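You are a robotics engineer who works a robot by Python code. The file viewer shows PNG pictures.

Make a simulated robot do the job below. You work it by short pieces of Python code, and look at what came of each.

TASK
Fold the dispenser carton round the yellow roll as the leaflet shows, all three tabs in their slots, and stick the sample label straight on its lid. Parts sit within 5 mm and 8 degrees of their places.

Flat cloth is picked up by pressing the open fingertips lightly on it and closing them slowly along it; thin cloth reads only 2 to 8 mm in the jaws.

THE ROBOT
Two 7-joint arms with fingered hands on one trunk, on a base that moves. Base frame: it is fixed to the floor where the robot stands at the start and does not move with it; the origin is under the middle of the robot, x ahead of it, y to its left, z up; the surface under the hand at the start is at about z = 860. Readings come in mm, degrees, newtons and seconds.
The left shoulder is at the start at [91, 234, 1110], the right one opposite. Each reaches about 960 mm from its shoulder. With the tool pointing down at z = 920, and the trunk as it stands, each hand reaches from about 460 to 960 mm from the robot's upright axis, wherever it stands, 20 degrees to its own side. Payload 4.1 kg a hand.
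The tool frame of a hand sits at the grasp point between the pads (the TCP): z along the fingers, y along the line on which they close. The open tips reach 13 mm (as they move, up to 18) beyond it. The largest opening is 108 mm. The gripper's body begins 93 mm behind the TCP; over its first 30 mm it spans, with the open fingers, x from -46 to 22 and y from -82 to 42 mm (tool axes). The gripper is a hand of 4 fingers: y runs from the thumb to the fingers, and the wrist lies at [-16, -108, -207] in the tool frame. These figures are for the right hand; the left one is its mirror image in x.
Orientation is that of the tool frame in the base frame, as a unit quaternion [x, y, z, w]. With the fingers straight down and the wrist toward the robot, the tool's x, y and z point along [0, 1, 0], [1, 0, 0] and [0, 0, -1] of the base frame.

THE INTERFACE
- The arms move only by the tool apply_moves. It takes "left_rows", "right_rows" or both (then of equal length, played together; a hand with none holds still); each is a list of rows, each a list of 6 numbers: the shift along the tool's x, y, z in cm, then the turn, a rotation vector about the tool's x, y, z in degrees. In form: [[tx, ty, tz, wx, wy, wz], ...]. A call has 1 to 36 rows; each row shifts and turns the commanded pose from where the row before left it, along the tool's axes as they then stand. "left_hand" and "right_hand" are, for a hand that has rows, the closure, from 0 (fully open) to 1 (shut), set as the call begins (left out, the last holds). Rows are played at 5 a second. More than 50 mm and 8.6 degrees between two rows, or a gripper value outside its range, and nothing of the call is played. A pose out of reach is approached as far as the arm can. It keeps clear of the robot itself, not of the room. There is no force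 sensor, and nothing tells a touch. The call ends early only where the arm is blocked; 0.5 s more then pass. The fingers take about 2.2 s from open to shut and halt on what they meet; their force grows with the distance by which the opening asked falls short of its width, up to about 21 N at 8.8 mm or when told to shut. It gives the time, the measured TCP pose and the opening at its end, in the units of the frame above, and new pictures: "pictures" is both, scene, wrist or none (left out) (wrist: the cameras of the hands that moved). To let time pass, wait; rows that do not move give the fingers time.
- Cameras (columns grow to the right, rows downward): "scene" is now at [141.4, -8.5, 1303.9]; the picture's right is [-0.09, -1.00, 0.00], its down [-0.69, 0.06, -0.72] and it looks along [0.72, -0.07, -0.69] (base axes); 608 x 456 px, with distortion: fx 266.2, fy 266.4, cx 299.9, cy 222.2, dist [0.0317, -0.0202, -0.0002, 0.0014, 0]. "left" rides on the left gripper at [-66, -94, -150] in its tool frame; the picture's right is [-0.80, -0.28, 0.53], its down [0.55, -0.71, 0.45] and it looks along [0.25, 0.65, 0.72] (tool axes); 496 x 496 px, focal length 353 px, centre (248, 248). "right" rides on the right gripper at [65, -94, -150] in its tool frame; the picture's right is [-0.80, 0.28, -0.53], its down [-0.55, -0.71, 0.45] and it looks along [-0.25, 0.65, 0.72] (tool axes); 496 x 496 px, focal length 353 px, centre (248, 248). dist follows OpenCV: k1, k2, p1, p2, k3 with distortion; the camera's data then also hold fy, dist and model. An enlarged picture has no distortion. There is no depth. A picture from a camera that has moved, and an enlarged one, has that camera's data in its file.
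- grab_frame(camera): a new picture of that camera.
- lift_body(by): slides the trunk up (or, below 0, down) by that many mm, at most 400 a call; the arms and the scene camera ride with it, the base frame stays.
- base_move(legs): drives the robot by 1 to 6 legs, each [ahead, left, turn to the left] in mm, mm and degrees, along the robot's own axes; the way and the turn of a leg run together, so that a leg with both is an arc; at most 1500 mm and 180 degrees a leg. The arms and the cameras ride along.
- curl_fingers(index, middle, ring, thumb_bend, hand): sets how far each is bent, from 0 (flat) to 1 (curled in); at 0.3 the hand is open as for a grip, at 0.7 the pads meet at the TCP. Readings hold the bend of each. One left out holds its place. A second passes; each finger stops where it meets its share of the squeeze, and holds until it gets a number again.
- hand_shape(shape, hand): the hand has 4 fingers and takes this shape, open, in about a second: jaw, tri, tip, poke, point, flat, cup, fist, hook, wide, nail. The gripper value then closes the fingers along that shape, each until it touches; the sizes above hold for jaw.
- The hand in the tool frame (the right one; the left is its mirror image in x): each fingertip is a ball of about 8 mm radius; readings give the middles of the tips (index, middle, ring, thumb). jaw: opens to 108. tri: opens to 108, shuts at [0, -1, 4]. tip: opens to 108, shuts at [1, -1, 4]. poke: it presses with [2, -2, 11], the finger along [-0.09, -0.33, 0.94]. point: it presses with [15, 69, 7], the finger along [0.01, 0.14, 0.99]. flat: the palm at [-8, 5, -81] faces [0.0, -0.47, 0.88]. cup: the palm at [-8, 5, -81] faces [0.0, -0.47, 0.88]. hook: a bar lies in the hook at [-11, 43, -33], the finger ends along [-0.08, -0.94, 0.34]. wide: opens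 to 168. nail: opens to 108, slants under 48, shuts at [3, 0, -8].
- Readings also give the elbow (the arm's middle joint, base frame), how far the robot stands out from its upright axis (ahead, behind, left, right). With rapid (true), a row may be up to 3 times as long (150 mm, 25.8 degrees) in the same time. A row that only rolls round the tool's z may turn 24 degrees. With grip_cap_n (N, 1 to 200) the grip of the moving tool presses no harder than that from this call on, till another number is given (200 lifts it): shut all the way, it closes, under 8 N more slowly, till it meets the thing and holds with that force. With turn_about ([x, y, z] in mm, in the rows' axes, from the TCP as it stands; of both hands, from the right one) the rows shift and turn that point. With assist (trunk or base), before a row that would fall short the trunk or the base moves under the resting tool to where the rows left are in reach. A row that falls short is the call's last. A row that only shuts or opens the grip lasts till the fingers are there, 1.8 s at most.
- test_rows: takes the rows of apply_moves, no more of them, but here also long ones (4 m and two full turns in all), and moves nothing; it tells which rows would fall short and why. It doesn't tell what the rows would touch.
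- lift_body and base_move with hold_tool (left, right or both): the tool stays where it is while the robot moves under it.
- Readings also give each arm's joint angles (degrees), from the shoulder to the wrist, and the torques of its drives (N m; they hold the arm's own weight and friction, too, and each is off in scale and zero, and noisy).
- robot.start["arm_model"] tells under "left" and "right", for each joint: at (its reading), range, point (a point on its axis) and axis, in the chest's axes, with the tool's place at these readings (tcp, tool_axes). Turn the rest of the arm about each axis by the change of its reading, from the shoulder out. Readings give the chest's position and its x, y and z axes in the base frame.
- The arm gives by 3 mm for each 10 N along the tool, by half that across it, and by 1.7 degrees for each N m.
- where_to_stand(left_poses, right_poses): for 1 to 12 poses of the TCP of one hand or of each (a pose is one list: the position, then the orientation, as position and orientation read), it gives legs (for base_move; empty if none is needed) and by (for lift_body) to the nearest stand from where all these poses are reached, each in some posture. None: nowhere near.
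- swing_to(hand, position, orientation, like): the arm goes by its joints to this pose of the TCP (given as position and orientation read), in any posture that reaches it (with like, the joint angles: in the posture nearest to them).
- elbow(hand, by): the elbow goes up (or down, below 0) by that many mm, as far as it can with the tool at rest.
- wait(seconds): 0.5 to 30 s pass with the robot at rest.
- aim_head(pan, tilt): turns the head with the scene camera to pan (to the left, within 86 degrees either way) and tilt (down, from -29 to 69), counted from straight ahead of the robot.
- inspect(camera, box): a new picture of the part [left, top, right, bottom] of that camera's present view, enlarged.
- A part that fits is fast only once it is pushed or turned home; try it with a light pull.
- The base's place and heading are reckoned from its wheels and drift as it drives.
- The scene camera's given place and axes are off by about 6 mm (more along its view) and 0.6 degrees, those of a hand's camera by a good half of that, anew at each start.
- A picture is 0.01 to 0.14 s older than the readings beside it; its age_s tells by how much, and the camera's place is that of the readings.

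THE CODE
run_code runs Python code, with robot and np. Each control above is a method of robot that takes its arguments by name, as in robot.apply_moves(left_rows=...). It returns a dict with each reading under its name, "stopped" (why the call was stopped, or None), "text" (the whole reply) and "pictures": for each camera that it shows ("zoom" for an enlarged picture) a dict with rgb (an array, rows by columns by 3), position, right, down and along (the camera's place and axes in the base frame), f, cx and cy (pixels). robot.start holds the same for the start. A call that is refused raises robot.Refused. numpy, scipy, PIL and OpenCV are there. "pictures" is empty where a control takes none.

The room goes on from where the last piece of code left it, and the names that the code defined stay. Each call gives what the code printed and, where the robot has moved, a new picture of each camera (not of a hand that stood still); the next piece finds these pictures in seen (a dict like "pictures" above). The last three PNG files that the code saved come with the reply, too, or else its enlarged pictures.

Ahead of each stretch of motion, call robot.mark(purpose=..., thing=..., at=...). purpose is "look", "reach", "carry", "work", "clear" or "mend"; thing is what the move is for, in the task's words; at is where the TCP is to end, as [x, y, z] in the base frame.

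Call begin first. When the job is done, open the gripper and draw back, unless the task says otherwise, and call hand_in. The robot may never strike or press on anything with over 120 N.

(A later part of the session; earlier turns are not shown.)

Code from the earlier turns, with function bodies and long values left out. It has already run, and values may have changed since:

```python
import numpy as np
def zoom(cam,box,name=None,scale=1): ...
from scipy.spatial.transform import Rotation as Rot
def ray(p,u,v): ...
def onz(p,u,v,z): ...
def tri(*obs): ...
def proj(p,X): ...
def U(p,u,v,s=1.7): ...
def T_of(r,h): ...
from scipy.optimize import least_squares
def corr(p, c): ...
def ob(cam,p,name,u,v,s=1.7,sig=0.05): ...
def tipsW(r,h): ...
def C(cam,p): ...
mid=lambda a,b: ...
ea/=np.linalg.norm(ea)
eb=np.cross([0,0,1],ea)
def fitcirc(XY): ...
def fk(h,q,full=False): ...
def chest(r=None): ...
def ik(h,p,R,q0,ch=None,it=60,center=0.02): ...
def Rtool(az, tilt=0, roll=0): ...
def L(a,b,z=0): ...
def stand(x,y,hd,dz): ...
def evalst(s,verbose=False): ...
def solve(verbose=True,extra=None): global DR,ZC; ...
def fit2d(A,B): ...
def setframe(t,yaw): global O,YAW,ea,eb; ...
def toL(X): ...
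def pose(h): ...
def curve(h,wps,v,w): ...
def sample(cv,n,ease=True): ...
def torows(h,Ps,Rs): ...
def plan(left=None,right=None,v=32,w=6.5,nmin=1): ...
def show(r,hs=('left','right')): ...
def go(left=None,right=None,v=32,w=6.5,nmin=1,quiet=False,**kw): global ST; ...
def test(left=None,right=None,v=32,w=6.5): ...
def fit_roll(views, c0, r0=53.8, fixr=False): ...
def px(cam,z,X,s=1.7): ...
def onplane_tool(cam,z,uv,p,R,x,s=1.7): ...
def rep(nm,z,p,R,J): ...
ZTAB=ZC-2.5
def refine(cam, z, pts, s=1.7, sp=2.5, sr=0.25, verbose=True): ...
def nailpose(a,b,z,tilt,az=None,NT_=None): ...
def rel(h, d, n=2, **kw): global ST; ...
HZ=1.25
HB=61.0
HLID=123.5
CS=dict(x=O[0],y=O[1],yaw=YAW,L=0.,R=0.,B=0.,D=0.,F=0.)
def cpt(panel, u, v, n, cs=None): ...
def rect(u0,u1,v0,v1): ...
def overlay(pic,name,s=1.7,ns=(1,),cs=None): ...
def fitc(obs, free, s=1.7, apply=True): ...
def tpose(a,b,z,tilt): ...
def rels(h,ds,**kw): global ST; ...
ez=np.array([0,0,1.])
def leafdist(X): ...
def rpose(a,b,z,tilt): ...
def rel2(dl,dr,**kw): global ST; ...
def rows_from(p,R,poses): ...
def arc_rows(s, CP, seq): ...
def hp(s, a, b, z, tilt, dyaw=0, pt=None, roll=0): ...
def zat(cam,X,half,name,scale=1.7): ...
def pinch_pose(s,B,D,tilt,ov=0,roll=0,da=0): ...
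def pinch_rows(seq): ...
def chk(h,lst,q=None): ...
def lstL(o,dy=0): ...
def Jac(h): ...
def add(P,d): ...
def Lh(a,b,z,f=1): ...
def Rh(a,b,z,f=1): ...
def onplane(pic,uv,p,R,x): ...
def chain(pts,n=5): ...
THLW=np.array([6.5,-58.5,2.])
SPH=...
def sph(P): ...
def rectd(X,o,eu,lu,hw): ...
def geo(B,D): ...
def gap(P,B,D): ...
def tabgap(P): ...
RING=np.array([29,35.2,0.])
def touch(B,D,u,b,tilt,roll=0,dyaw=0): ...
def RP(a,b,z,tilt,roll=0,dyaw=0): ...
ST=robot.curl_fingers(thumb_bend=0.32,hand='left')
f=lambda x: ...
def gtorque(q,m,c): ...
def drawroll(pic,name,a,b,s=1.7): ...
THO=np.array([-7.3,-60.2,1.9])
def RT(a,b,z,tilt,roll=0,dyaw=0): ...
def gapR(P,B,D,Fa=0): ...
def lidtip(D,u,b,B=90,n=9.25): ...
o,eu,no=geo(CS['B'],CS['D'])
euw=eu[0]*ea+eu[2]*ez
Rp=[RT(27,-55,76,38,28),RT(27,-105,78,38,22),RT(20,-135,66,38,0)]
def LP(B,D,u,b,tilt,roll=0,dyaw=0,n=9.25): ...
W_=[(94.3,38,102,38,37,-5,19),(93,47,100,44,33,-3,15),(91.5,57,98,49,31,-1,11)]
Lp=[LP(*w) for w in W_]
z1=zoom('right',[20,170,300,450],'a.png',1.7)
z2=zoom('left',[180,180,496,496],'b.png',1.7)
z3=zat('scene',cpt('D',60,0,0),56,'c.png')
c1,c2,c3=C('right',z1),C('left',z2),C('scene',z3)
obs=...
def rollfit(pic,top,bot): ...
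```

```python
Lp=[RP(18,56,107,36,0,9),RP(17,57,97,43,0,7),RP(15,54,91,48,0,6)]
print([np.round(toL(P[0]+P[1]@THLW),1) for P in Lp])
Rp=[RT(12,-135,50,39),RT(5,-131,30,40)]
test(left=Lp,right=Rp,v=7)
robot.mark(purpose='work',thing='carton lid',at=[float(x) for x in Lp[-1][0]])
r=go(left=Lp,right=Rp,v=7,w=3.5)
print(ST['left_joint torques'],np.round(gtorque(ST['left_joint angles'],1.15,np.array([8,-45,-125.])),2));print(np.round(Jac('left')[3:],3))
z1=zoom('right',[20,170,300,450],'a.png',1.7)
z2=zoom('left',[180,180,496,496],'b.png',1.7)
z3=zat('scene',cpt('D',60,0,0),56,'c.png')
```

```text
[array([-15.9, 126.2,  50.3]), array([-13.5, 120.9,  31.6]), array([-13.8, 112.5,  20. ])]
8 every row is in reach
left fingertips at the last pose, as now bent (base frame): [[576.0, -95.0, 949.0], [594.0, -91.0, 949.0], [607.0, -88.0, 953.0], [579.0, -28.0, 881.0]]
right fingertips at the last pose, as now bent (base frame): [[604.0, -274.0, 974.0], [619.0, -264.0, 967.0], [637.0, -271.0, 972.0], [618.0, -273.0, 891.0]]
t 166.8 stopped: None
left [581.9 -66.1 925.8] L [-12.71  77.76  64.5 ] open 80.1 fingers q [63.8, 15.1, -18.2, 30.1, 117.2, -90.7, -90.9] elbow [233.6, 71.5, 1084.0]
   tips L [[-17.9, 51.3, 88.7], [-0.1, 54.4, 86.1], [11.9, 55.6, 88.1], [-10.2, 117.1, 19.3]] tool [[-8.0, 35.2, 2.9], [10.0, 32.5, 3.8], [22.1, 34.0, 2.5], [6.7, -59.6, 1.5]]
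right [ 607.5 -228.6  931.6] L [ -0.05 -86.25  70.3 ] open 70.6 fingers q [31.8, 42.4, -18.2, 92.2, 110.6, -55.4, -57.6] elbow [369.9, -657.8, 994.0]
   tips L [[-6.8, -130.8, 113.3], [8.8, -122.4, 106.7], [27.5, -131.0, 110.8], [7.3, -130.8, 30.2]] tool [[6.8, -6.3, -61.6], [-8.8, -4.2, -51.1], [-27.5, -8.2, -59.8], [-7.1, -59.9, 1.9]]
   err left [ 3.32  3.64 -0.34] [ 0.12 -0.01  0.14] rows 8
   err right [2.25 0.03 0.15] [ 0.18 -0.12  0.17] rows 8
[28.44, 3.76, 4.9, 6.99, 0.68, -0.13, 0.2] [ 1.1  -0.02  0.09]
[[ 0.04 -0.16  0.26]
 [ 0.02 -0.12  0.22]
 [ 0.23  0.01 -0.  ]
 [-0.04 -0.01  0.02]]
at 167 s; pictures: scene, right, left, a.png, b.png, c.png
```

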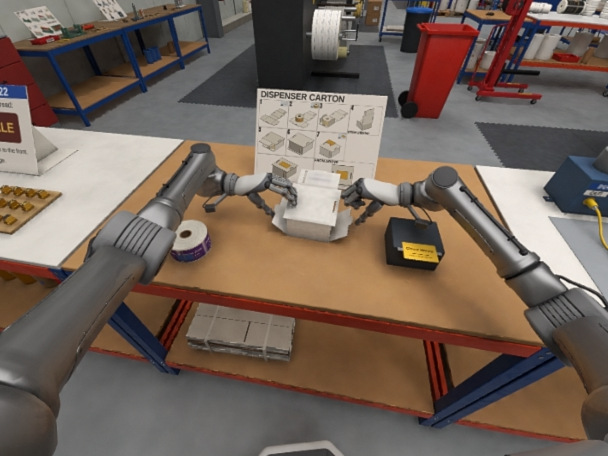

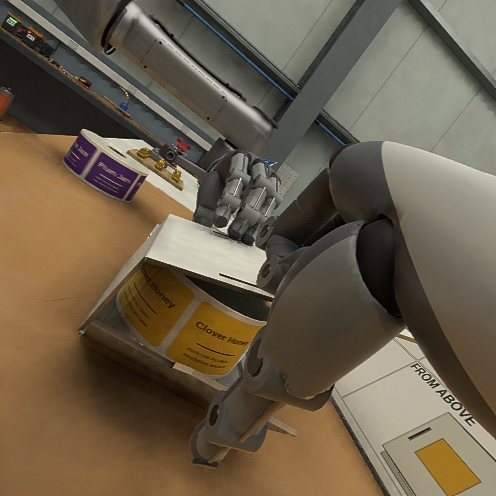

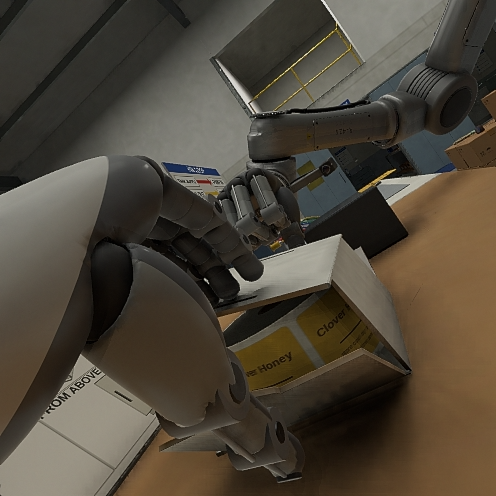

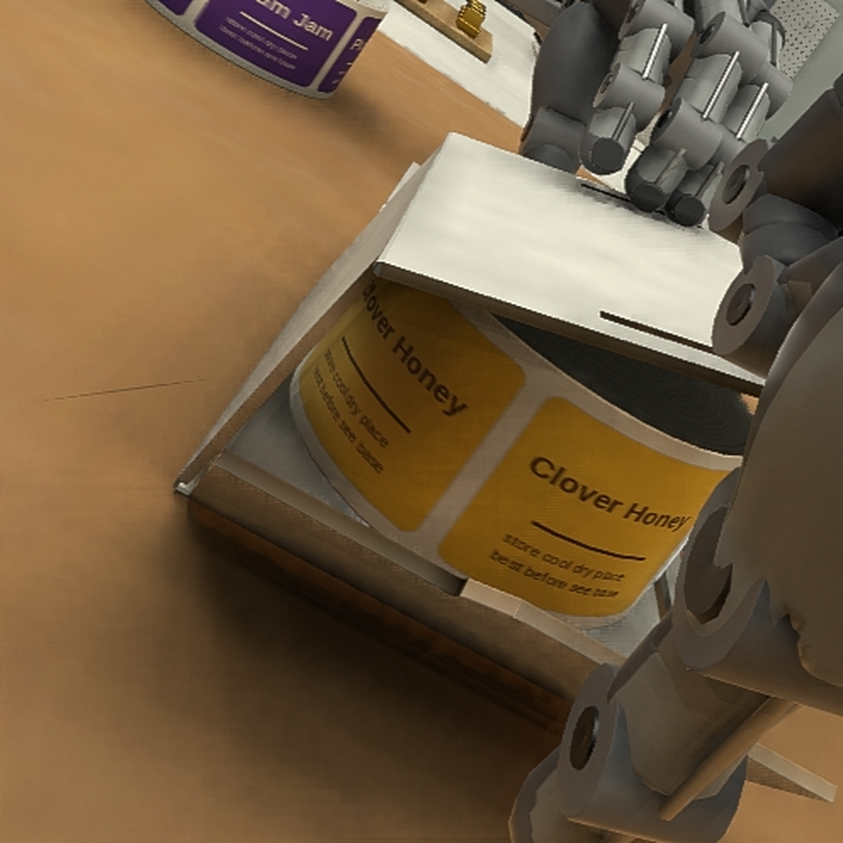

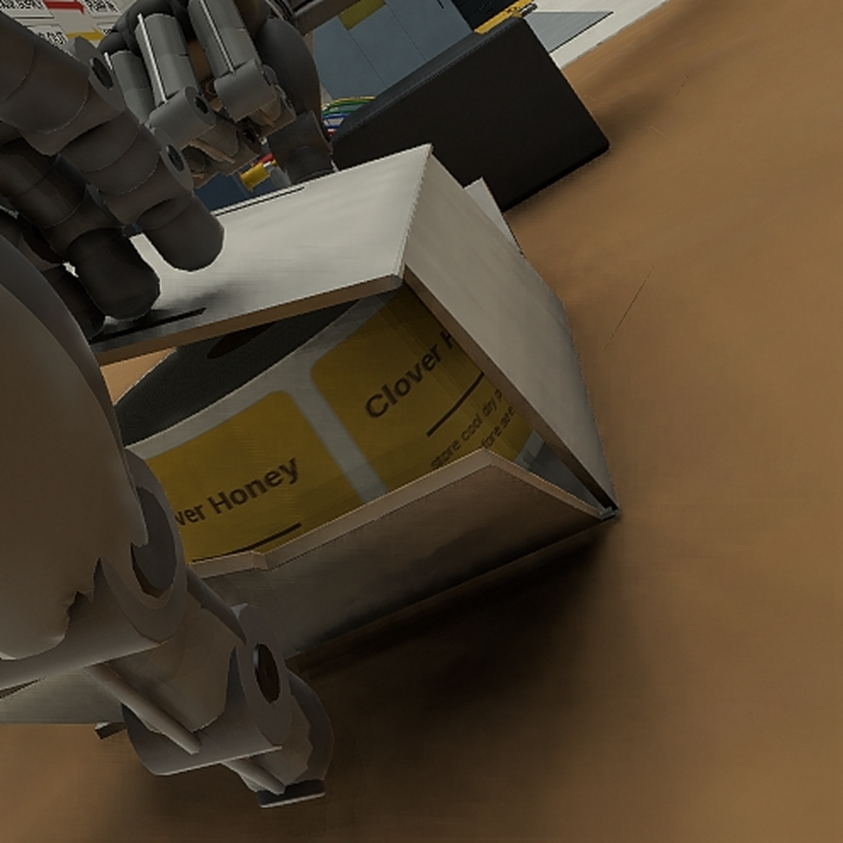

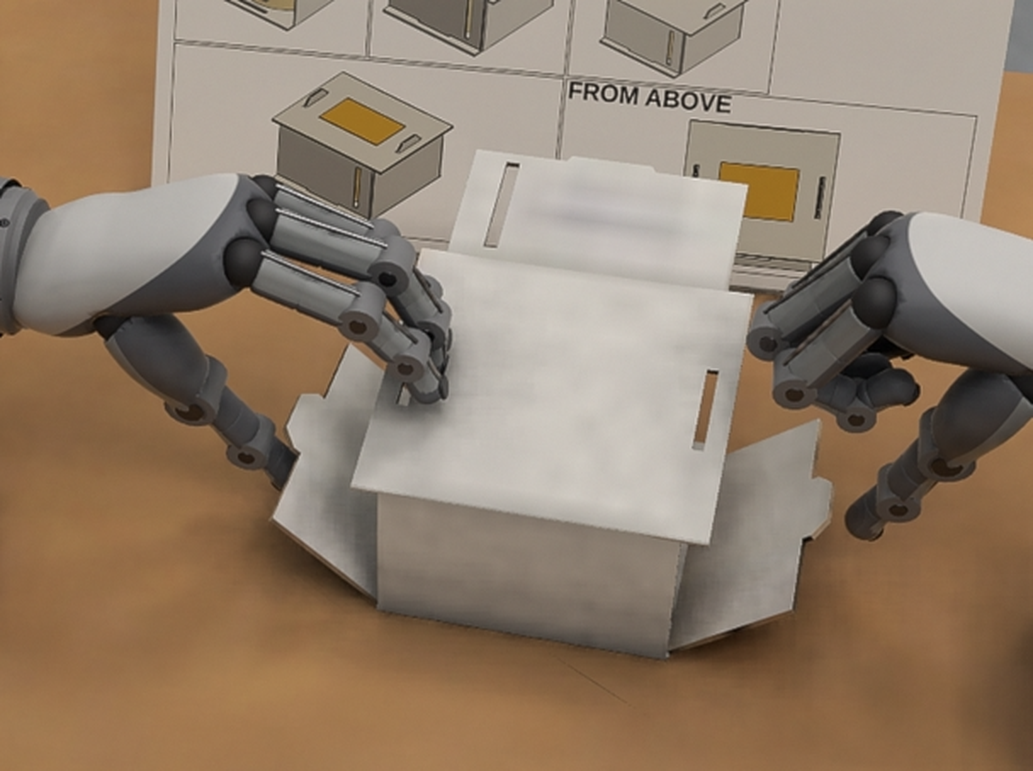

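```python
c1,c2,c3=C('right',z1),C('left',z2),C('scene',z3)
CS.update(D=70)
obs=[(c2,('D',0,-71.9,-1),(429,144)),(c2,('D',0,71.9,-1),(397,275)),(c2,('B',0,61,-1),(619,511)),(c2,('L',59.8,-58.3,1),(488,449)),
(c1,('D',0,-71.9,-1),(377,262)),(c1,('D',0,71.9,-1),(451,132)),(c1,('D',41.8,-58.7,-1),(601,311)),(c1,('B',0,-61,0),(181,488)),
(c3,('B',0,61,-1),(377,607)),(c3,('B',0,-61,-1),(666,658)),(c3,('D',0,71.9,-1),(352,486)),(c3,('D',0,-71.9,-1),(710,543)),(c3,('D',HLID,-71.9,-1),(754,294)),(c3,('D',HLID,71.9,-1),(422,250)),(c3,('F',59,-60.7,-1),(748,184)),(c3,('F',59,60.7,-1),(477,150)),
(c3,('R',59.8,58.3,1),(819,419)),(c3,('R',59.8,-58.3,1),(791,608)),(c3,('L',59.8,-58.3,1),(274,517))]
fitc(obs,['x','y','yaw','B','D','F','L','R'])
show(ST)
print(robot.test_rows(left_rows=[[0,0,0,0,0,0]])['text'][:100])
```

```text
{'x': 599.98, 'y': -142.94, 'yaw': 4.5, 'B': 95.2, 'D': 69.39, 'F': -0.47, 'L': 41.38, 'R': 38.68} res mm [1.  1.1 1.1 0.8 1.5 1.4 1.1 1.9 1.4 1.2 1.1 1.6 0.8 0.6 0.5 0.4 0.3 0.4 0.8]
t 166.8 stopped: None
left [581.9 -66.1 925.8] L [-11.99  78.02  64.5 ] open 80.1 fingers q [63.8, 15.1, -18.2, 30.1, 117.2, -90.7, -90.9] elbow [233.6, 71.5, 1084.0]
   tips L [[-17.2, 51.6, 88.7], [0.6, 54.6, 86.1], [12.6, 55.9, 88.1], [-9.5, 117.4, 19.3]] tool [[-8.0, 35.2, 2.9], [10.0, 32.5, 3.8], [22.1, 34.0, 2.5], [6.7, -59.6, 1.5]]
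right [ 607.5 -228.6  931.6] L [  0.78 -85.98  70.3 ] open 70.6 fingers q [31.8, 42.4, -18.2, 92.2, 110.6, -55.4, -57.6] elbow [369.9, -657.8, 994.0]
   tips L [[-6.0, -130.6, 113.3], [9.6, -122.1, 106.7], [28.3, -130.7, 110.8], [8.1, -130.5, 30.2]] tool [[6.8, -6.3, -61.6], [-8.8, -4.2, -51.1], [-27.5, -8.2, -59.8], [-7.1, -59.9, 1.9]]
every row is in reach
left fingertips at the last pose, as now bent (base frame): [[576.0, -95.0, 94
at 167 s; pictures: scene
```

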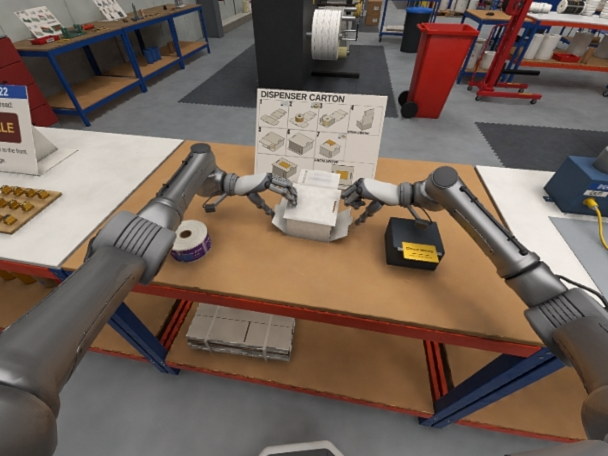

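```python
p,R=pose('right')
for k,uv,x in (('R mid PIP',(766,342),0),('R idx PIP',(793,394),17.5),('R idx DIP',(856,420),15),('R IP',(898,509),6),('R MCP',(945,466),10)):
    X=onplane(c3,uv,p,R,x);print(k,np.round(toL(X),1),np.round(R.T@(X-p),1))
for k,v in {'R mid PIP':[(c3,766,342),(c2,198,110)],'R idx PIP':[(c3,793,394),(c2,272,82)]}.items():
    X,e=tri(*[U(*o) for o in v]);print(k,np.round(toL(X),1),np.round(R.T@(X-p),1),np.round(e,1))
X,e=tri(U(c3,898,509),U(c1,585,738));print('R IP',np.round(toL(X),1),np.round(R.T@(X-p),1),np.round(e,1))
X,e=tri(U(c3,863,521),U(c1,565,825));print('R tip',np.round(toL(X),1),np.round(R.T@(X-p),1),np.round(e,1))
p,R=pose('left')
for k,uv,x in (('L mid PIP',(386,271),0),('L idx PIP',(358,326),-18.7),('L idx DIP',(405,368),-16.7),('L IP',(246,457),-6),('L MCP',(190,412),-10)):
    X=onplane(c3,uv,p,R,x);print(k,np.round(toL(X),1),np.round(R.T@(X-p),1))
X,e=tri(U(c3,246,457),U(c2,266,672));print('L IP',np.round(toL(X),1),np.round(R.T@(X-p),1),np.round(e,1))
```

```text
R mid PIP [  0.6 -80.8 122.2] [ -0.   37.4 -36.3]
R idx PIP [-16.8 -94.2 113. ] [ 17.5  21.4 -37.9]
R idx DIP [ -14.2 -119.3  102.8] [ 15.   -4.5 -46.3]
R IP [  -5.  -142.9   52. ] [  6.  -55.3 -22.8]
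R MCP [  -9.  -156.4   82.1] [ 10.  -46.2 -54.4]
R mid PIP [  6.3 -80.8 117.4] [ -5.6  34.4 -32.6] [0.3 0.3]
R idx PIP [-17.7 -94.4 111.8] [ 18.4  20.4 -37.1] [1.6 1.6]
R IP [  -4.8 -143.2   49.9] [  5.8 -56.9 -21.3] [1.5 1.5]
R tip [   7.  -131.5   29.2] [ -5.9 -61.3   2.1] [1.5 1.5]
L mid PIP [-10.8  66.9 138.8] [ -0.   62.6 -41.5]
L idx PIP [-30.3  73.2 125.6] [-18.7  47.2 -38.9]
L idx DIP [-26.4  56.  104.8] [-16.7  43.6 -12. ]
L IP [-23.4 128.   39.8] [ -6.  -52.5 -21.1]
L MCP [-29.6 148.   66.3] [-10.  -46.6 -54.2]
L IP [-21.  129.   37.2] [ -3.5 -54.9 -20. ] [0.2 0.2]
at 167 s; pictures: none, as the robot has not moved
```

```python
def wb(f,z): return HB+(z-HZ)/np.tan(np.radians(f))+9.25/np.sin(np.radians(f))
print(wb(38.7,28))
pr,Rr=pose('right');tr=toL(pr+Rr@THO)
d=L(-4,-114,28)-L(*tr)
robot.mark(purpose='work',thing='carton back',at=[float(x) for x in pose('left')[0]-16*ea])
r=rel2([-ea*x for x in (2,3,3,3,3,2)],[d/6]*6)
z1=zoom('right',[20,170,300,450],'a.png',1.7)
z2=zoom('left',[180,180,496,496],'b.png',1.7)
z3=zat('scene',cpt('D',50,0,0),45,'c.png')
```

```text
109.18371410047365
t 168.4 stopped: None
left [565.6 -68.9 924.9] L [-28.46  76.51  63.6 ] open 80.1 fingers q [56.9, 18.2, -19.8, 45.4, 118.6, -86.6, -84.2] elbow [202.8, 90.6, 1048.1]
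   tips L [[-33.6, 50.0, 87.7], [-16.4, 51.1, 87.0], [-3.8, 54.3, 87.1], [-26.0, 115.9, 18.5]] tool [[-8.0, 35.2, 2.9], [9.2, 35.2, 3.9], [22.1, 34.0, 2.5], [6.7, -59.6, 1.5]]
right [ 594.5 -212.8  928.1] L [-10.94 -69.21  66.8 ] open 70.5 fingers q [31.4, 41.6, -19.8, 94.9, 108.2, -53.0, -55.2] elbow [363.2, -653.2, 984.4]
   tips L [[-17.6, -113.8, 109.8], [-2.1, -105.3, 103.2], [16.7, -113.9, 107.3], [-3.5, -113.7, 26.7]] tool [[6.8, -6.3, -61.6], [-8.8, -4.2, -51.1], [-27.5, -8.2, -59.8], [-7.1, -59.9, 1.9]]
at 168 s; pictures: scene, right, left, a.png, b.png, c.png
```

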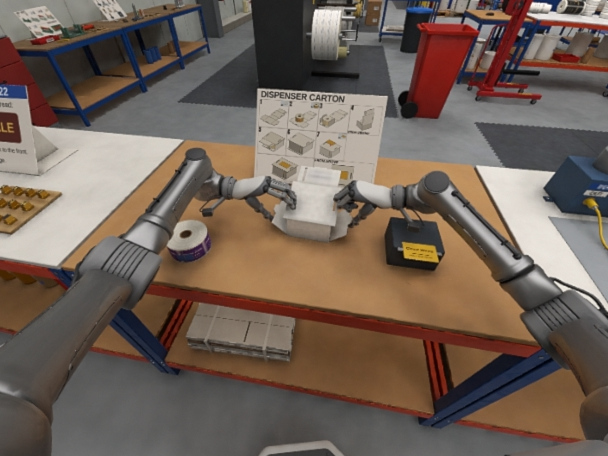

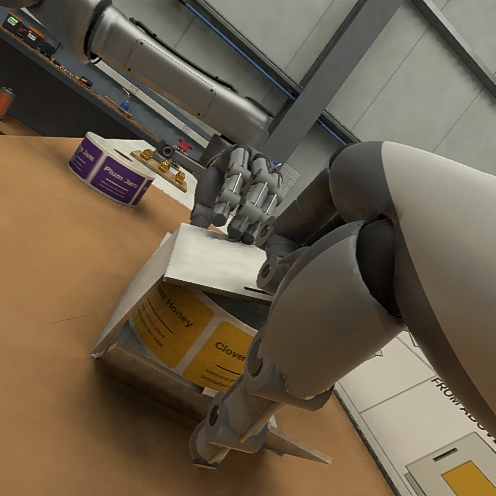

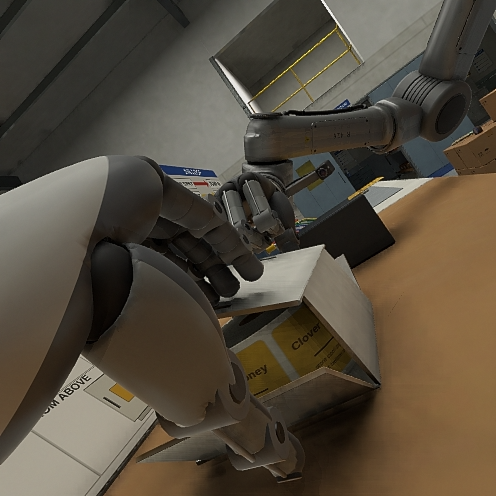

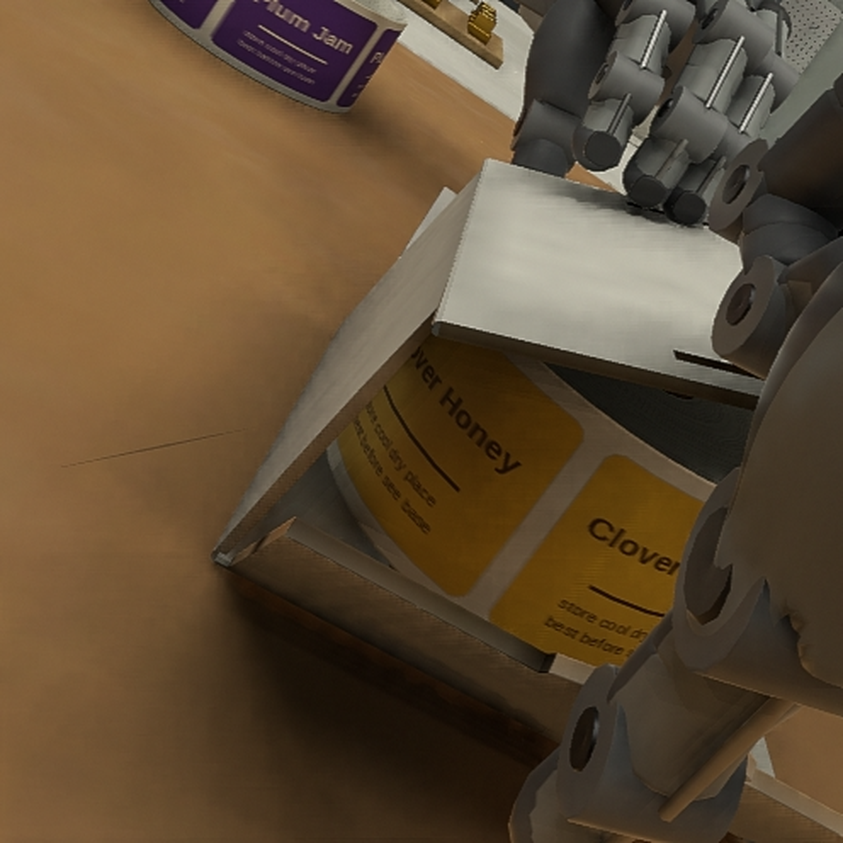

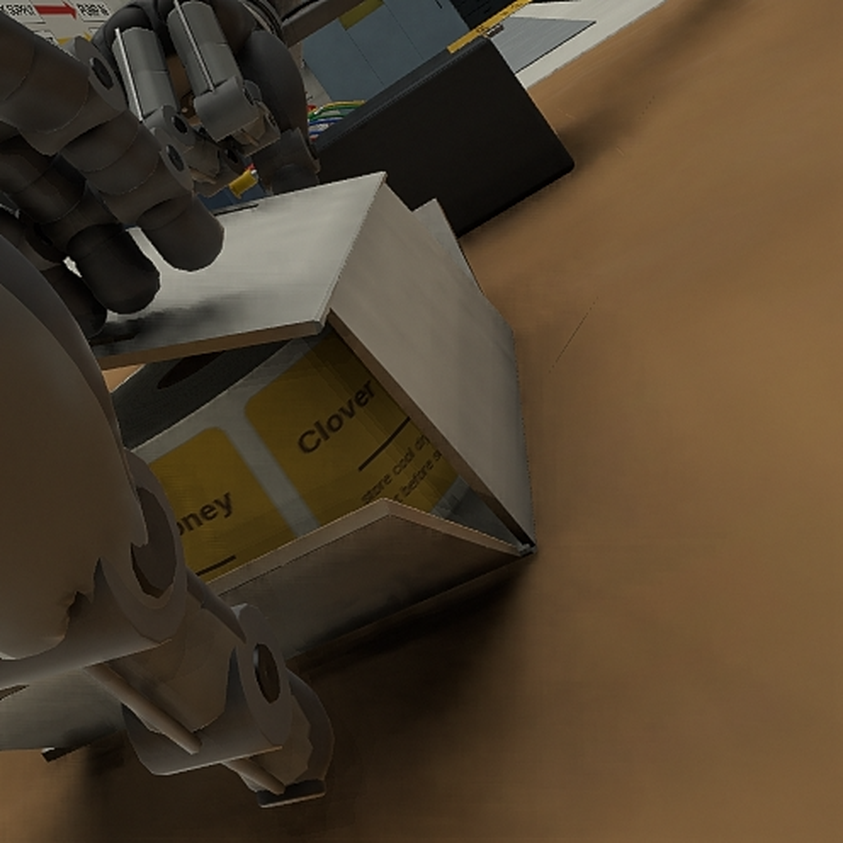

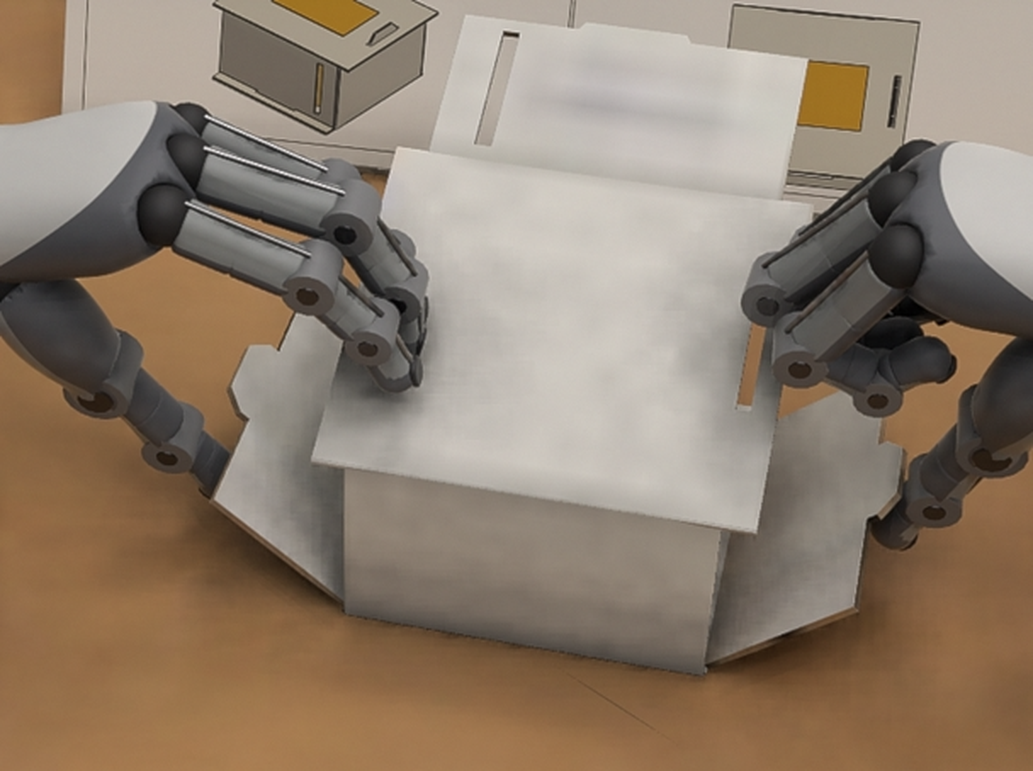

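```python
c1,c2,c3=C('right',z1),C('left',z2),C('scene',z3)
obs=[(c2,('D',0,-71.9,-1),(384,172)),(c2,('D',0,71.9,-1),(318,321)),(c2,('B',0,61,-1),(536,546)),(c2,('L',59.8,-58.3,1),(385,497)),
(c1,('D',0,-71.9,-1),(437,321)),(c1,('D',0,71.9,-1),(486,159)),(c1,('D',41.8,-58.7,-1),(675,350)),(c1,('B',0,-61,0),(221,557)),
(c3,('B',0,61,-1),(344,612)),(c3,('B',0,-61,-1),(705,674)),(c3,('D',0,71.9,-1),(312,459)),(c3,('D',0,-71.9,-1),(757,530)),(c3,('D',HLID,-71.9,-1),(813,204)),(c3,('D',HLID,71.9,-1),(397,148)),(c3,('F',59,-60.7,-1),(809,59)),(c3,('F',59,60.7,-1),(465,15)),
(c3,('R',59.8,-58.3,1),(855,606)),(c3,('L',59.8,-58.3,1),(213,498))]
fitc(obs,['x','y','yaw','B','D','F','L','R'])
print(ST['left_joint torques'],np.round(gtorque(ST['left_joint angles'],1.15,np.array([8,-45,-125.])),2));print(np.round(Jac('left')[3:],3))
o,eu,no=geo(CS['B'],CS['D'])
for t in toL(tipsW(ST,'left'))[:3]: print('u',(t-o)@eu,'n',(t-o)@no)
```

```text
{'x': 600.16, 'y': -142.82, 'yaw': 4.49, 'B': 95.23, 'D': 64.64, 'F': 0.44, 'L': 41.61, 'R': 40.9} res mm [1.5 1.3 0.7 0.2 1.3 1.9 1.2 2.1 0.6 1.3 1.1 1.7 0.8 0.6 0.4 0.2 0.7 0.3]
[25.52, 4.26, 5.9, 7.9, 0.59, 0.08, 0.18] [1.09 0.12 0.09]
[[-0.01 -0.18  0.27]
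 [-0.02 -0.12  0.22]
 [ 0.23  0.    0.02]
 [-0.04 -0.01  0.02]]
u 29.01225045096783 n 16.449720310076348
u 44.90450619723075 n 9.88847758178393
u 56.774446398597384 n 5.578418822970263
at 168 s; pictures: none, as the robot has not moved
```

```python
robot.mark(purpose='work',thing='carton side walls',at=[float(x) for x in RT(-8,-wb(80,42),42,46)[0]])
ST=robot.curl_fingers(thumb_bend=0.42,hand='left');ST=robot.wait(seconds=0.5);show(ST,['left'])
THL=np.array(ST['left_fingertips'][3],float);print(THL)
def LT(a,b,z,tilt,roll=0,dyaw=6): return hp(1,a,b,z,tilt,pt=THL,roll=roll,dyaw=dyaw)
Lp=[LT(a,wb(f,z),z,t) for a,f,z,t in ((-27,50,35,49),(-28,60,42,50),(-29,70,47,51),(-30,80,50,52))]
Rp=[RT(a,-wb(f,z),z,t) for a,f,z,t in ((-5,50,34,41.5),(-6,60,38,43),(-7,70,41,44.5),(-8,80,42,46))]
print([np.round(toL(P[0]+P[1]@RING),1) for P in Lp])
test(left=Lp,right=Rp,v=7,w=3)
```

```text
t 169.9 stopped: None
left [565.6 -69.1 925. ] L [-28.69  76.2   63.7 ] open 67.3 fingers q [56.9, 18.2, -19.8, 45.4, 118.6, -86.6, -84.2] elbow [201.5, 93.3, 1045.5]
   tips L [[-33.9, 49.7, 87.9], [-16.7, 50.8, 87.2], [-4.1, 54.1, 87.3], [-26.6, 105.3, 28.1]] tool [[-8.0, 35.2, 2.9], [9.2, 35.2, 3.9], [22.1, 34.0, 2.5], [5.2, -45.7, 2.6]]
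[  5.2 -45.7   2.6]
[array([ 2. , 53. , 97.8]), array([  0.9,  48. , 105.6]), array([ -0.2,  41.4, 111.5]), array([ -1.3,  34. , 115.4])]
7 every row is in reach
left fingertips at the last pose, as now bent (base frame): [[558.0, -118.0, 975.0], [575.0, -115.0, 975.0], [588.0, -111.0, 975.0], [561.0, -66.0, 912.0]]
right fingertips at the last pose, as now bent (base frame): [[585.0, -230.0, 987.0], [599.0, -220.0, 981.0], [618.0, -228.0, 984.0], [597.0, -221.0, 903.0]]
at 170 s; pictures: scene, left
```

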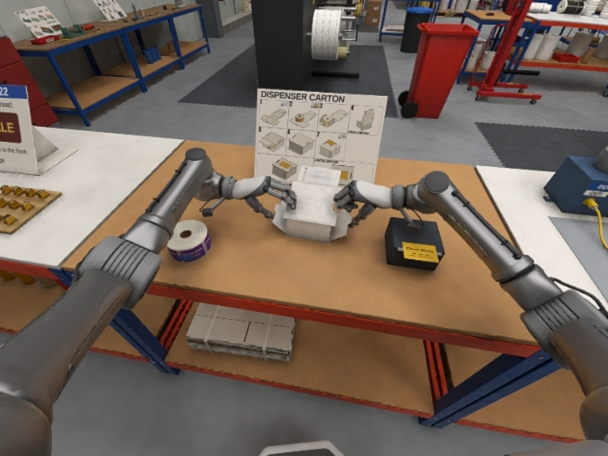

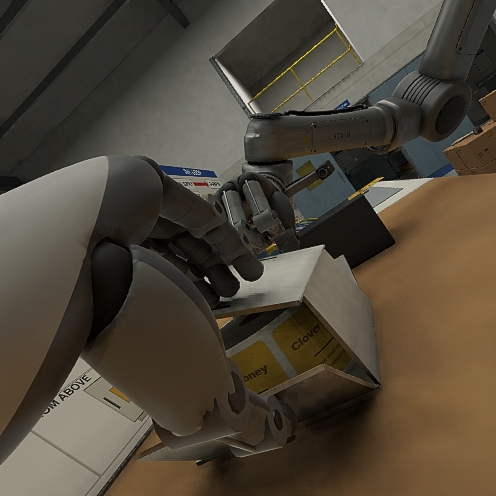

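```python
SPR=np.array(chain([(THO,8),((-3,-56.5,-22),10.5),((0,-46,-54),13),((0,-42,-90),16)])+chain([((7,-6,-61),8),((6,-5,-46.5),9.5),((8,21,-37.5),11),((9,32,-87),10.5)])+chain([((-9,-4,-51),8),((-9,4,-34),9.5),((-12,35,-33),11),((-10,35,-85),10.5)])+chain([((-28,-8,-60),8),((-28,-5,-44),9.5),((-28,22,-37),11),((-28,32,-87),10.5)])+chain([((3,15,-100),22),((-3,-55,-135),28)])+chain([((-28,15,-100),22),((-22,-55,-135),28)]))
for a in (-8,-30,-42):
    P=RT(a,-wb(88,44),44,46)
    print(a,[(al,gapR(P,90,90-al)[0]) for al in (14,25,30,35,40,45)])
def hh(PLf,PRt):
    A=SPH[:,:3]@PLf[1].T+PLf[0];B_=SPR[:,:3]@PRt[1].T+PRt[0]
    return round((np.linalg.norm(A[:,None]-B_[None],axis=2)-SPH[:,3][:,None]-SPR[:,3][None]).min(),1)
SPH=np.array(chain([((25,35,1),8),((26,44,-17),9),((27,50,-44),10.5),((27,33,-88),10)])+chain([((10,35.5,4),8),((10,48,-11),9),((10,59,-38),10.5),((9,35,-86),10)])+chain([((-8.5,35,3),8),((-8.5,44,-12),9),((-9,48,-39),10.5),((-10,33,-86),10)])+chain([(THL,8),((2,-49,-21),10.5),((0,-44,-54),13),((0,-42,-90),16)])+chain([((27,20,-100),22),((22,-50,-135),28)]))
for t,z in ((52,50),(44,46),(36,43)):
    Pl=LT(-30,wb(90,z),z,t);print(t,np.round(toL(Pl[0]+Pl[1]@RING)),hh(Pl,RT(-42,-wb(90,42),42,46)),hh(LT(-30,wb(96,z),z,t),RT(-42,-wb(91,42),42,46)))
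```

```text
-8 [(14, np.float64(6.4)), (25, np.float64(6.2)), (30, np.float64(-1.7)), (35, np.float64(-9.6)), (40, np.float64(-10.3)), (45, np.float64(-9.9))]
-30 [(14, np.float64(3.8)), (25, np.float64(6.2)), (30, np.float64(7.0)), (35, np.float64(3.0)), (40, np.float64(-3.3)), (45, np.float64(-9.8))]
-42 [(14, np.float64(2.2)), (25, np.float64(3.8)), (30, np.float64(4.2)), (35, np.float64(4.7)), (40, np.float64(4.4)), (45, np.float64(-1.3))]
52 [ -1.  25. 115.] 33.6 28.1
44 [ -0.  17. 104.] 26.8 21.8
36 [ 0.  9. 93.] 21.2 16.8
at 170 s; pictures: none, as the robot has not moved
```

```python
Lp=[LT(a,b,z,t) for a,b,z,t in ((-27,104.8,28.5,48),(-27,104,30,48),(-28,wb(50,35),35,49),(-29,wb(60,42),42,50),(-30,wb(70,47),47,51),(-31,wb(80,50),50,52))]
Rp=[RT(a,-b,z,t) for a,b,z,t in ((-20,113,27.5,40),(-37,110.5,29,40.5),(-41,wb(50,34),34,42),(-41,wb(60,38),38,44),(-41,wb(70,40),40,46),(-41,wb(80,41),41,47))]
def steps(h,poses,n):
    p,R=pose(h);out=[]
    for (p2,R2),k in zip(poses,n):
        rv=Rot.from_matrix(R.T@R2).as_rotvec()
        out+=[(p+(p2-p)*(i+1)/k,R@Rot.from_rotvec(rv*(i+1)/k).as_matrix()) for i in range(k)];p,R=p2,R2
    return rows_from(*pose(h),out)
n=[1,1,2,2,2,2]
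ST=robot.apply_moves(left_rows=steps('left',Lp,n),right_rows=steps('right',Rp,n));show(ST)
z1=zoom('right',[60,200,330,470],'a.png',1.7)
z2=zoom('left',[180,200,450,470],'b.png',1.7)
z3=zat('scene',cpt('D',50,0,0),45,'c.png')
```

```text
t 173.0 stopped: None
left [560.6 -91.6 949.8] L [-35.43  54.16  88.5 ] open 69.9 fingers q [54.4, 18.4, -20.1, 52.6, 121.8, -83.3, -80.8] elbow [191.4, 93.8, 1032.3]
   tips L [[-40.8, 29.4, 114.4], [-23.7, 31.2, 112.4], [-9.2, 34.1, 112.6], [-33.4, 83.5, 49.2]] tool [[-8.0, 35.2, 2.9], [9.2, 33.7, 4.1], [24.0, 33.0, 2.9], [5.1, -48.8, 1.6]]
right [ 553.  -185.2  947.3] L [-50.34 -38.56  86.  ] open 71.3 fingers q [27.6, 39.5, -19.4, 102.2, 108.2, -47.0, -53.8] elbow [344.8, -653.8, 968.8]
   tips L [[-57.1, -87.7, 123.7], [-41.5, -78.6, 118.0], [-22.8, -87.7, 121.0], [-42.6, -80.6, 39.7]] tool [[6.8, -6.3, -61.6], [-8.8, -4.2, -51.1], [-27.5, -8.2, -59.8], [-7.8, -62.5, 1.1]]
at 173 s; pictures: scene, right, left, a.png, b.png, c.png
```

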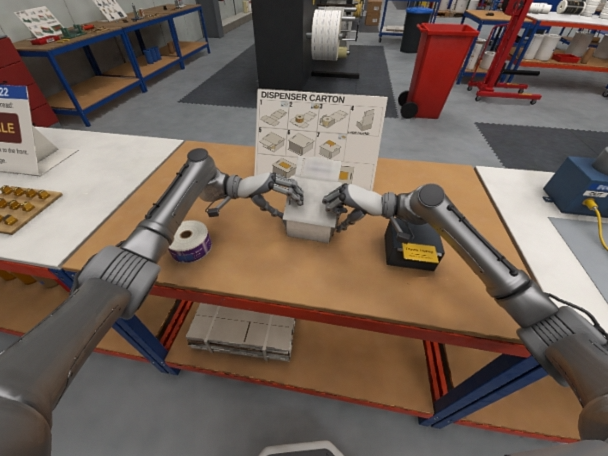

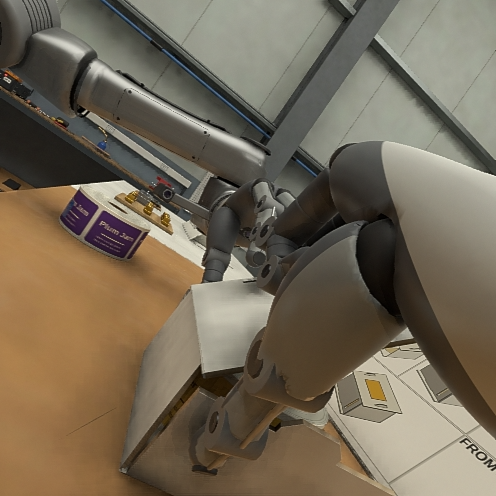

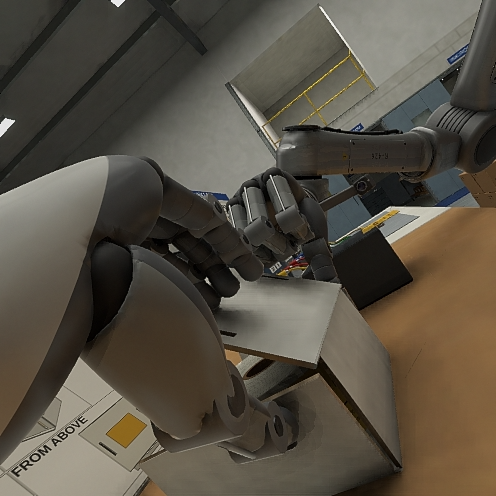

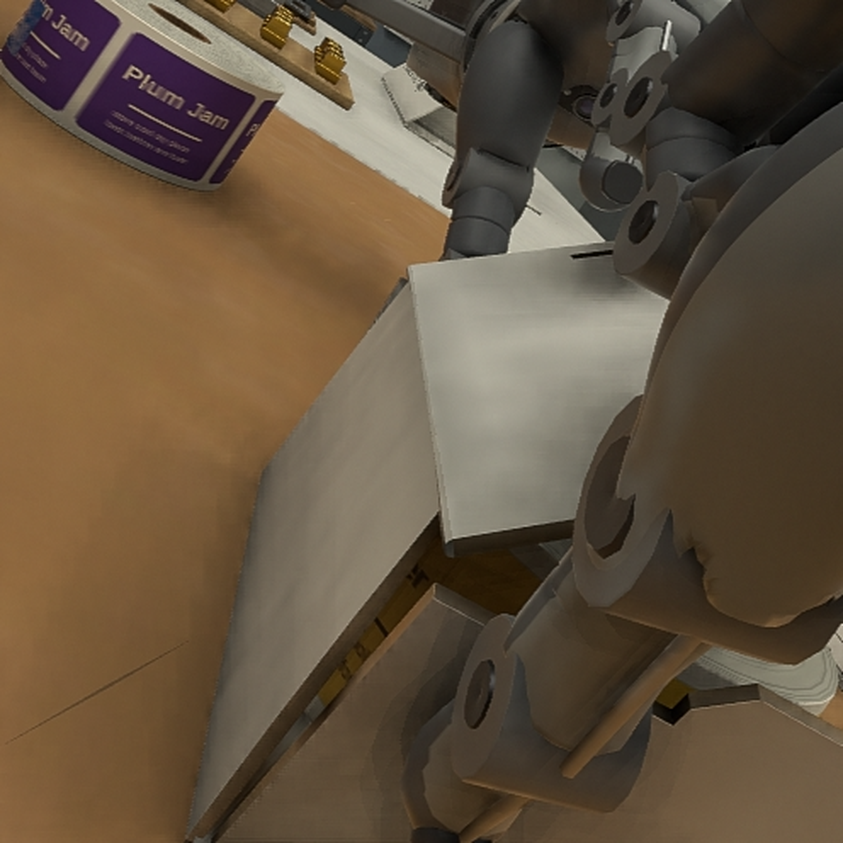

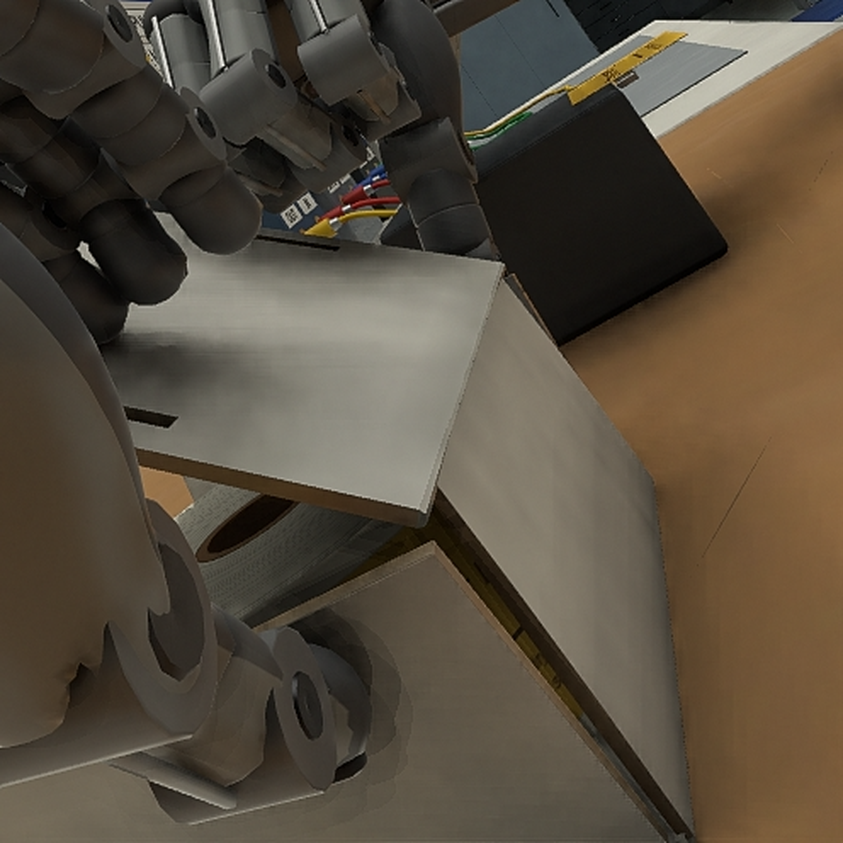

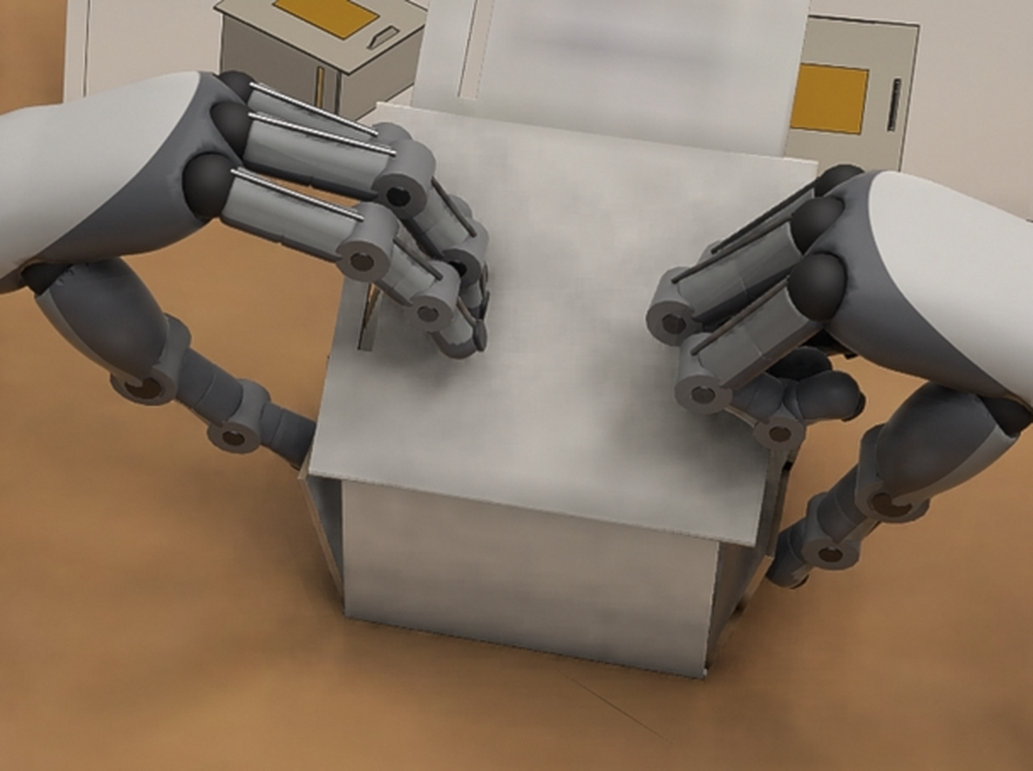

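```python
c1,c2,c3=C('right',z1),C('left',z2),C('scene',z3)
CS.update(B=90,D=52,L=77,R=76)
obs=[(c2,('D',0,-71.9,-1),(501,263)),(c2,('D',0,71.9,-1),(424,512)),(c2,('B',0,61,-1),(693,838)),(c2,('B',0,-61,-1),(654,481)),(c2,('L',59.8,-58.3,1),(433,541)),(c2,('D',41.8,63.3,-1),(171,428)),
(c1,('D',0,-71.9,-1),(449,541)),(c1,('D',0,71.9,-1),(410,265)),(c1,('B',0,-61,-1),(188,838)),(c1,('B',0,61,-1),(261,473)),(c1,('R',59.8,-58.3,1),(437,584)),(c1,('R',70.7,11,1),(757,684)),
(c3,('B',0,61,-1),(345,615)),(c3,('B',0,-61,-1),(705,678)),(c3,('D',0,71.9,-1),(309,470)),(c3,('D',0,-71.9,-1),(755,543)),(c3,('D',HLID,-71.9,-1),(817,163)),(c3,('D',HLID,71.9,-1),(378,105)),
(c3,('L',59.8,-58.3,-1),(298,478))]
fitc(obs,['x','y','yaw','B','D','L','R'])
o,eu,no=geo(CS['B'],CS['D'])
for t in toL(tipsW(ST,'left'))[:3]: print('u',(t-o)@eu,'n',(t-o)@no)
print(ST['left_joint torques'],ST['right_joint torques'])
for k,v in {'D hinge R':[(c2,501,263),(c1,449,541),(c3,755,543)],'D hinge L':[(c2,424,512),(c1,410,265),(c3,309,470)],'B hinge R':[(c2,654,481),(c1,188,838),(c3,705,678)],'B hinge L':[(c2,693,838),(c1,261,473),(c3,345,615)]}.items():
    X,e=tri(*[U(*o) for o in v]);print(k,np.round(toL(X),1),np.round(e,1))
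```

```text
{'x': 598.75, 'y': -143.58, 'yaw': 4.41, 'B': 93.23, 'D': 47.0, 'L': 77.15, 'R': 86.09} res mm [ 1.5  0.7  2.   1.4  1.   0.9  0.6  0.8  1.   1.1  9.2 15.9  1.6  1.9  1.1  1.5  1.1  1.1  0.9]
u 47.155539267553955 n 28.299025433720846
u 59.0656833252362 n 15.876370127873091
u 70.38031442007161 n 6.7001102823165
[25.13, 2.43, 5.79, 8.0, 0.95, 0.29, 0.15] [17.38, 8.56, 9.29, 7.28, 0.52, 0.76, -0.12]
D hinge R [-58.  -71.9  64.1] [0.6 1.3 0.8]
D hinge L [-58.4  71.8  63.8] [0.2 1.  0.9]
B hinge R [-61.  -61.2   1.7] [0.3 0.5 0.7]
B hinge L [-61.2  60.9   1.4] [0.5 1.4 0.9]
at 173 s; pictures: none, as the robot has not moved
```

```python
obs[11]=(c1,('R',70.7,-11,1),(757,684));CS.update(R=76)
fitc(obs,['x','y','yaw','B','D','L','R'])
def turn(h,pt,rv,d=(0,0,0),n=3):
    # rows that turn the commanded pose about tool point pt by world rotvec rv (deg) and shift by d
    p,R=pose(h);X=p+R@pt;ps=[]
    for i in range(1,n+1):
        R2=Rot.from_rotvec(np.radians(rv)*i/n).as_matrix()@R;ps.append((X+np.array(d,float)*i/n-R2@pt,R2))
    return rows_from(p,R,ps),ps[-1]
rl,Pl=turn('left',THL,-10*eb,n=4);rr,Pr=turn('right',THO,-5*eb,n=4)
print(toL(Pl[0]+Pl[1]@np.array([24,33,3.])),[(al,gapR(Pr,90,90-al)[0]) for al in (40,44,48,52)],toL(Pr[0]+Pr[1]@np.array([65,-94,-150.])))
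robot.mark(purpose='work',thing='carton back',at=[float(x) for x in Pl[0]])
ST=robot.apply_moves(left_rows=rl,right_rows=rr);show(ST)
z1=zoom('right',[70,226,340,496],'a.png',1.7)
z2=zoom('left',[170,226,440,496],'b.png',1.7)
z3=zat('scene',cpt('D',50,0,0),45,'c.png')
```

```text
{'x': 599.64, 'y': -143.37, 'yaw': 4.54, 'B': 92.39, 'D': 48.02, 'L': 77.18, 'R': 74.59} res mm [1.4 0.7 1.2 0.2 0.6 1.  0.8 0.7 0.3 1.3 1.  1.7 1.1 1.1 1.2 1.4 0.9 0.9 0.6]
[-19.6   34.58 115.77] [(40, np.float64(7.6)), (44, np.float64(3.5)), (48, np.float64(-0.6)), (52, np.float64(-4.7))] [-121.52 -211.61  113.87]
t 174.3 stopped: None
left [554.8 -93.  950.2] L [-40.71  53.77  88.9 ] open 67.4 fingers q [51.0, 18.8, -18.4, 58.5, 121.1, -82.4, -87.9] elbow [177.7, 98.3, 1013.9]
   tips L [[-50.5, 29.0, 113.5], [-34.2, 29.1, 115.1], [-19.0, 33.7, 117.2], [-31.9, 80.7, 51.8]] tool [[-8.0, 35.2, 2.9], [8.2, 35.3, 4.9], [24.0, 33.0, 2.9], [5.2, -46.3, 2.6]]
right [ 549.9 -185.4  947.1] L [-52.91 -37.96  85.8 ] open 72.7 fingers q [26.3, 39.2, -19.0, 104.3, 106.4, -46.0, -57.5] elbow [339.9, -655.6, 962.1]
   tips L [[-63.2, -87.3, 122.4], [-47.1, -78.2, 118.2], [-28.8, -87.3, 123.0], [-39.7, -81.3, 38.4]] tool [[6.8, -6.3, -61.6], [-8.8, -4.2, -51.1], [-27.5, -8.2, -59.8], [-8.7, -65.0, 1.3]]
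at 175 s; pictures: scene, right, left, a.png, b.png, c.png
```

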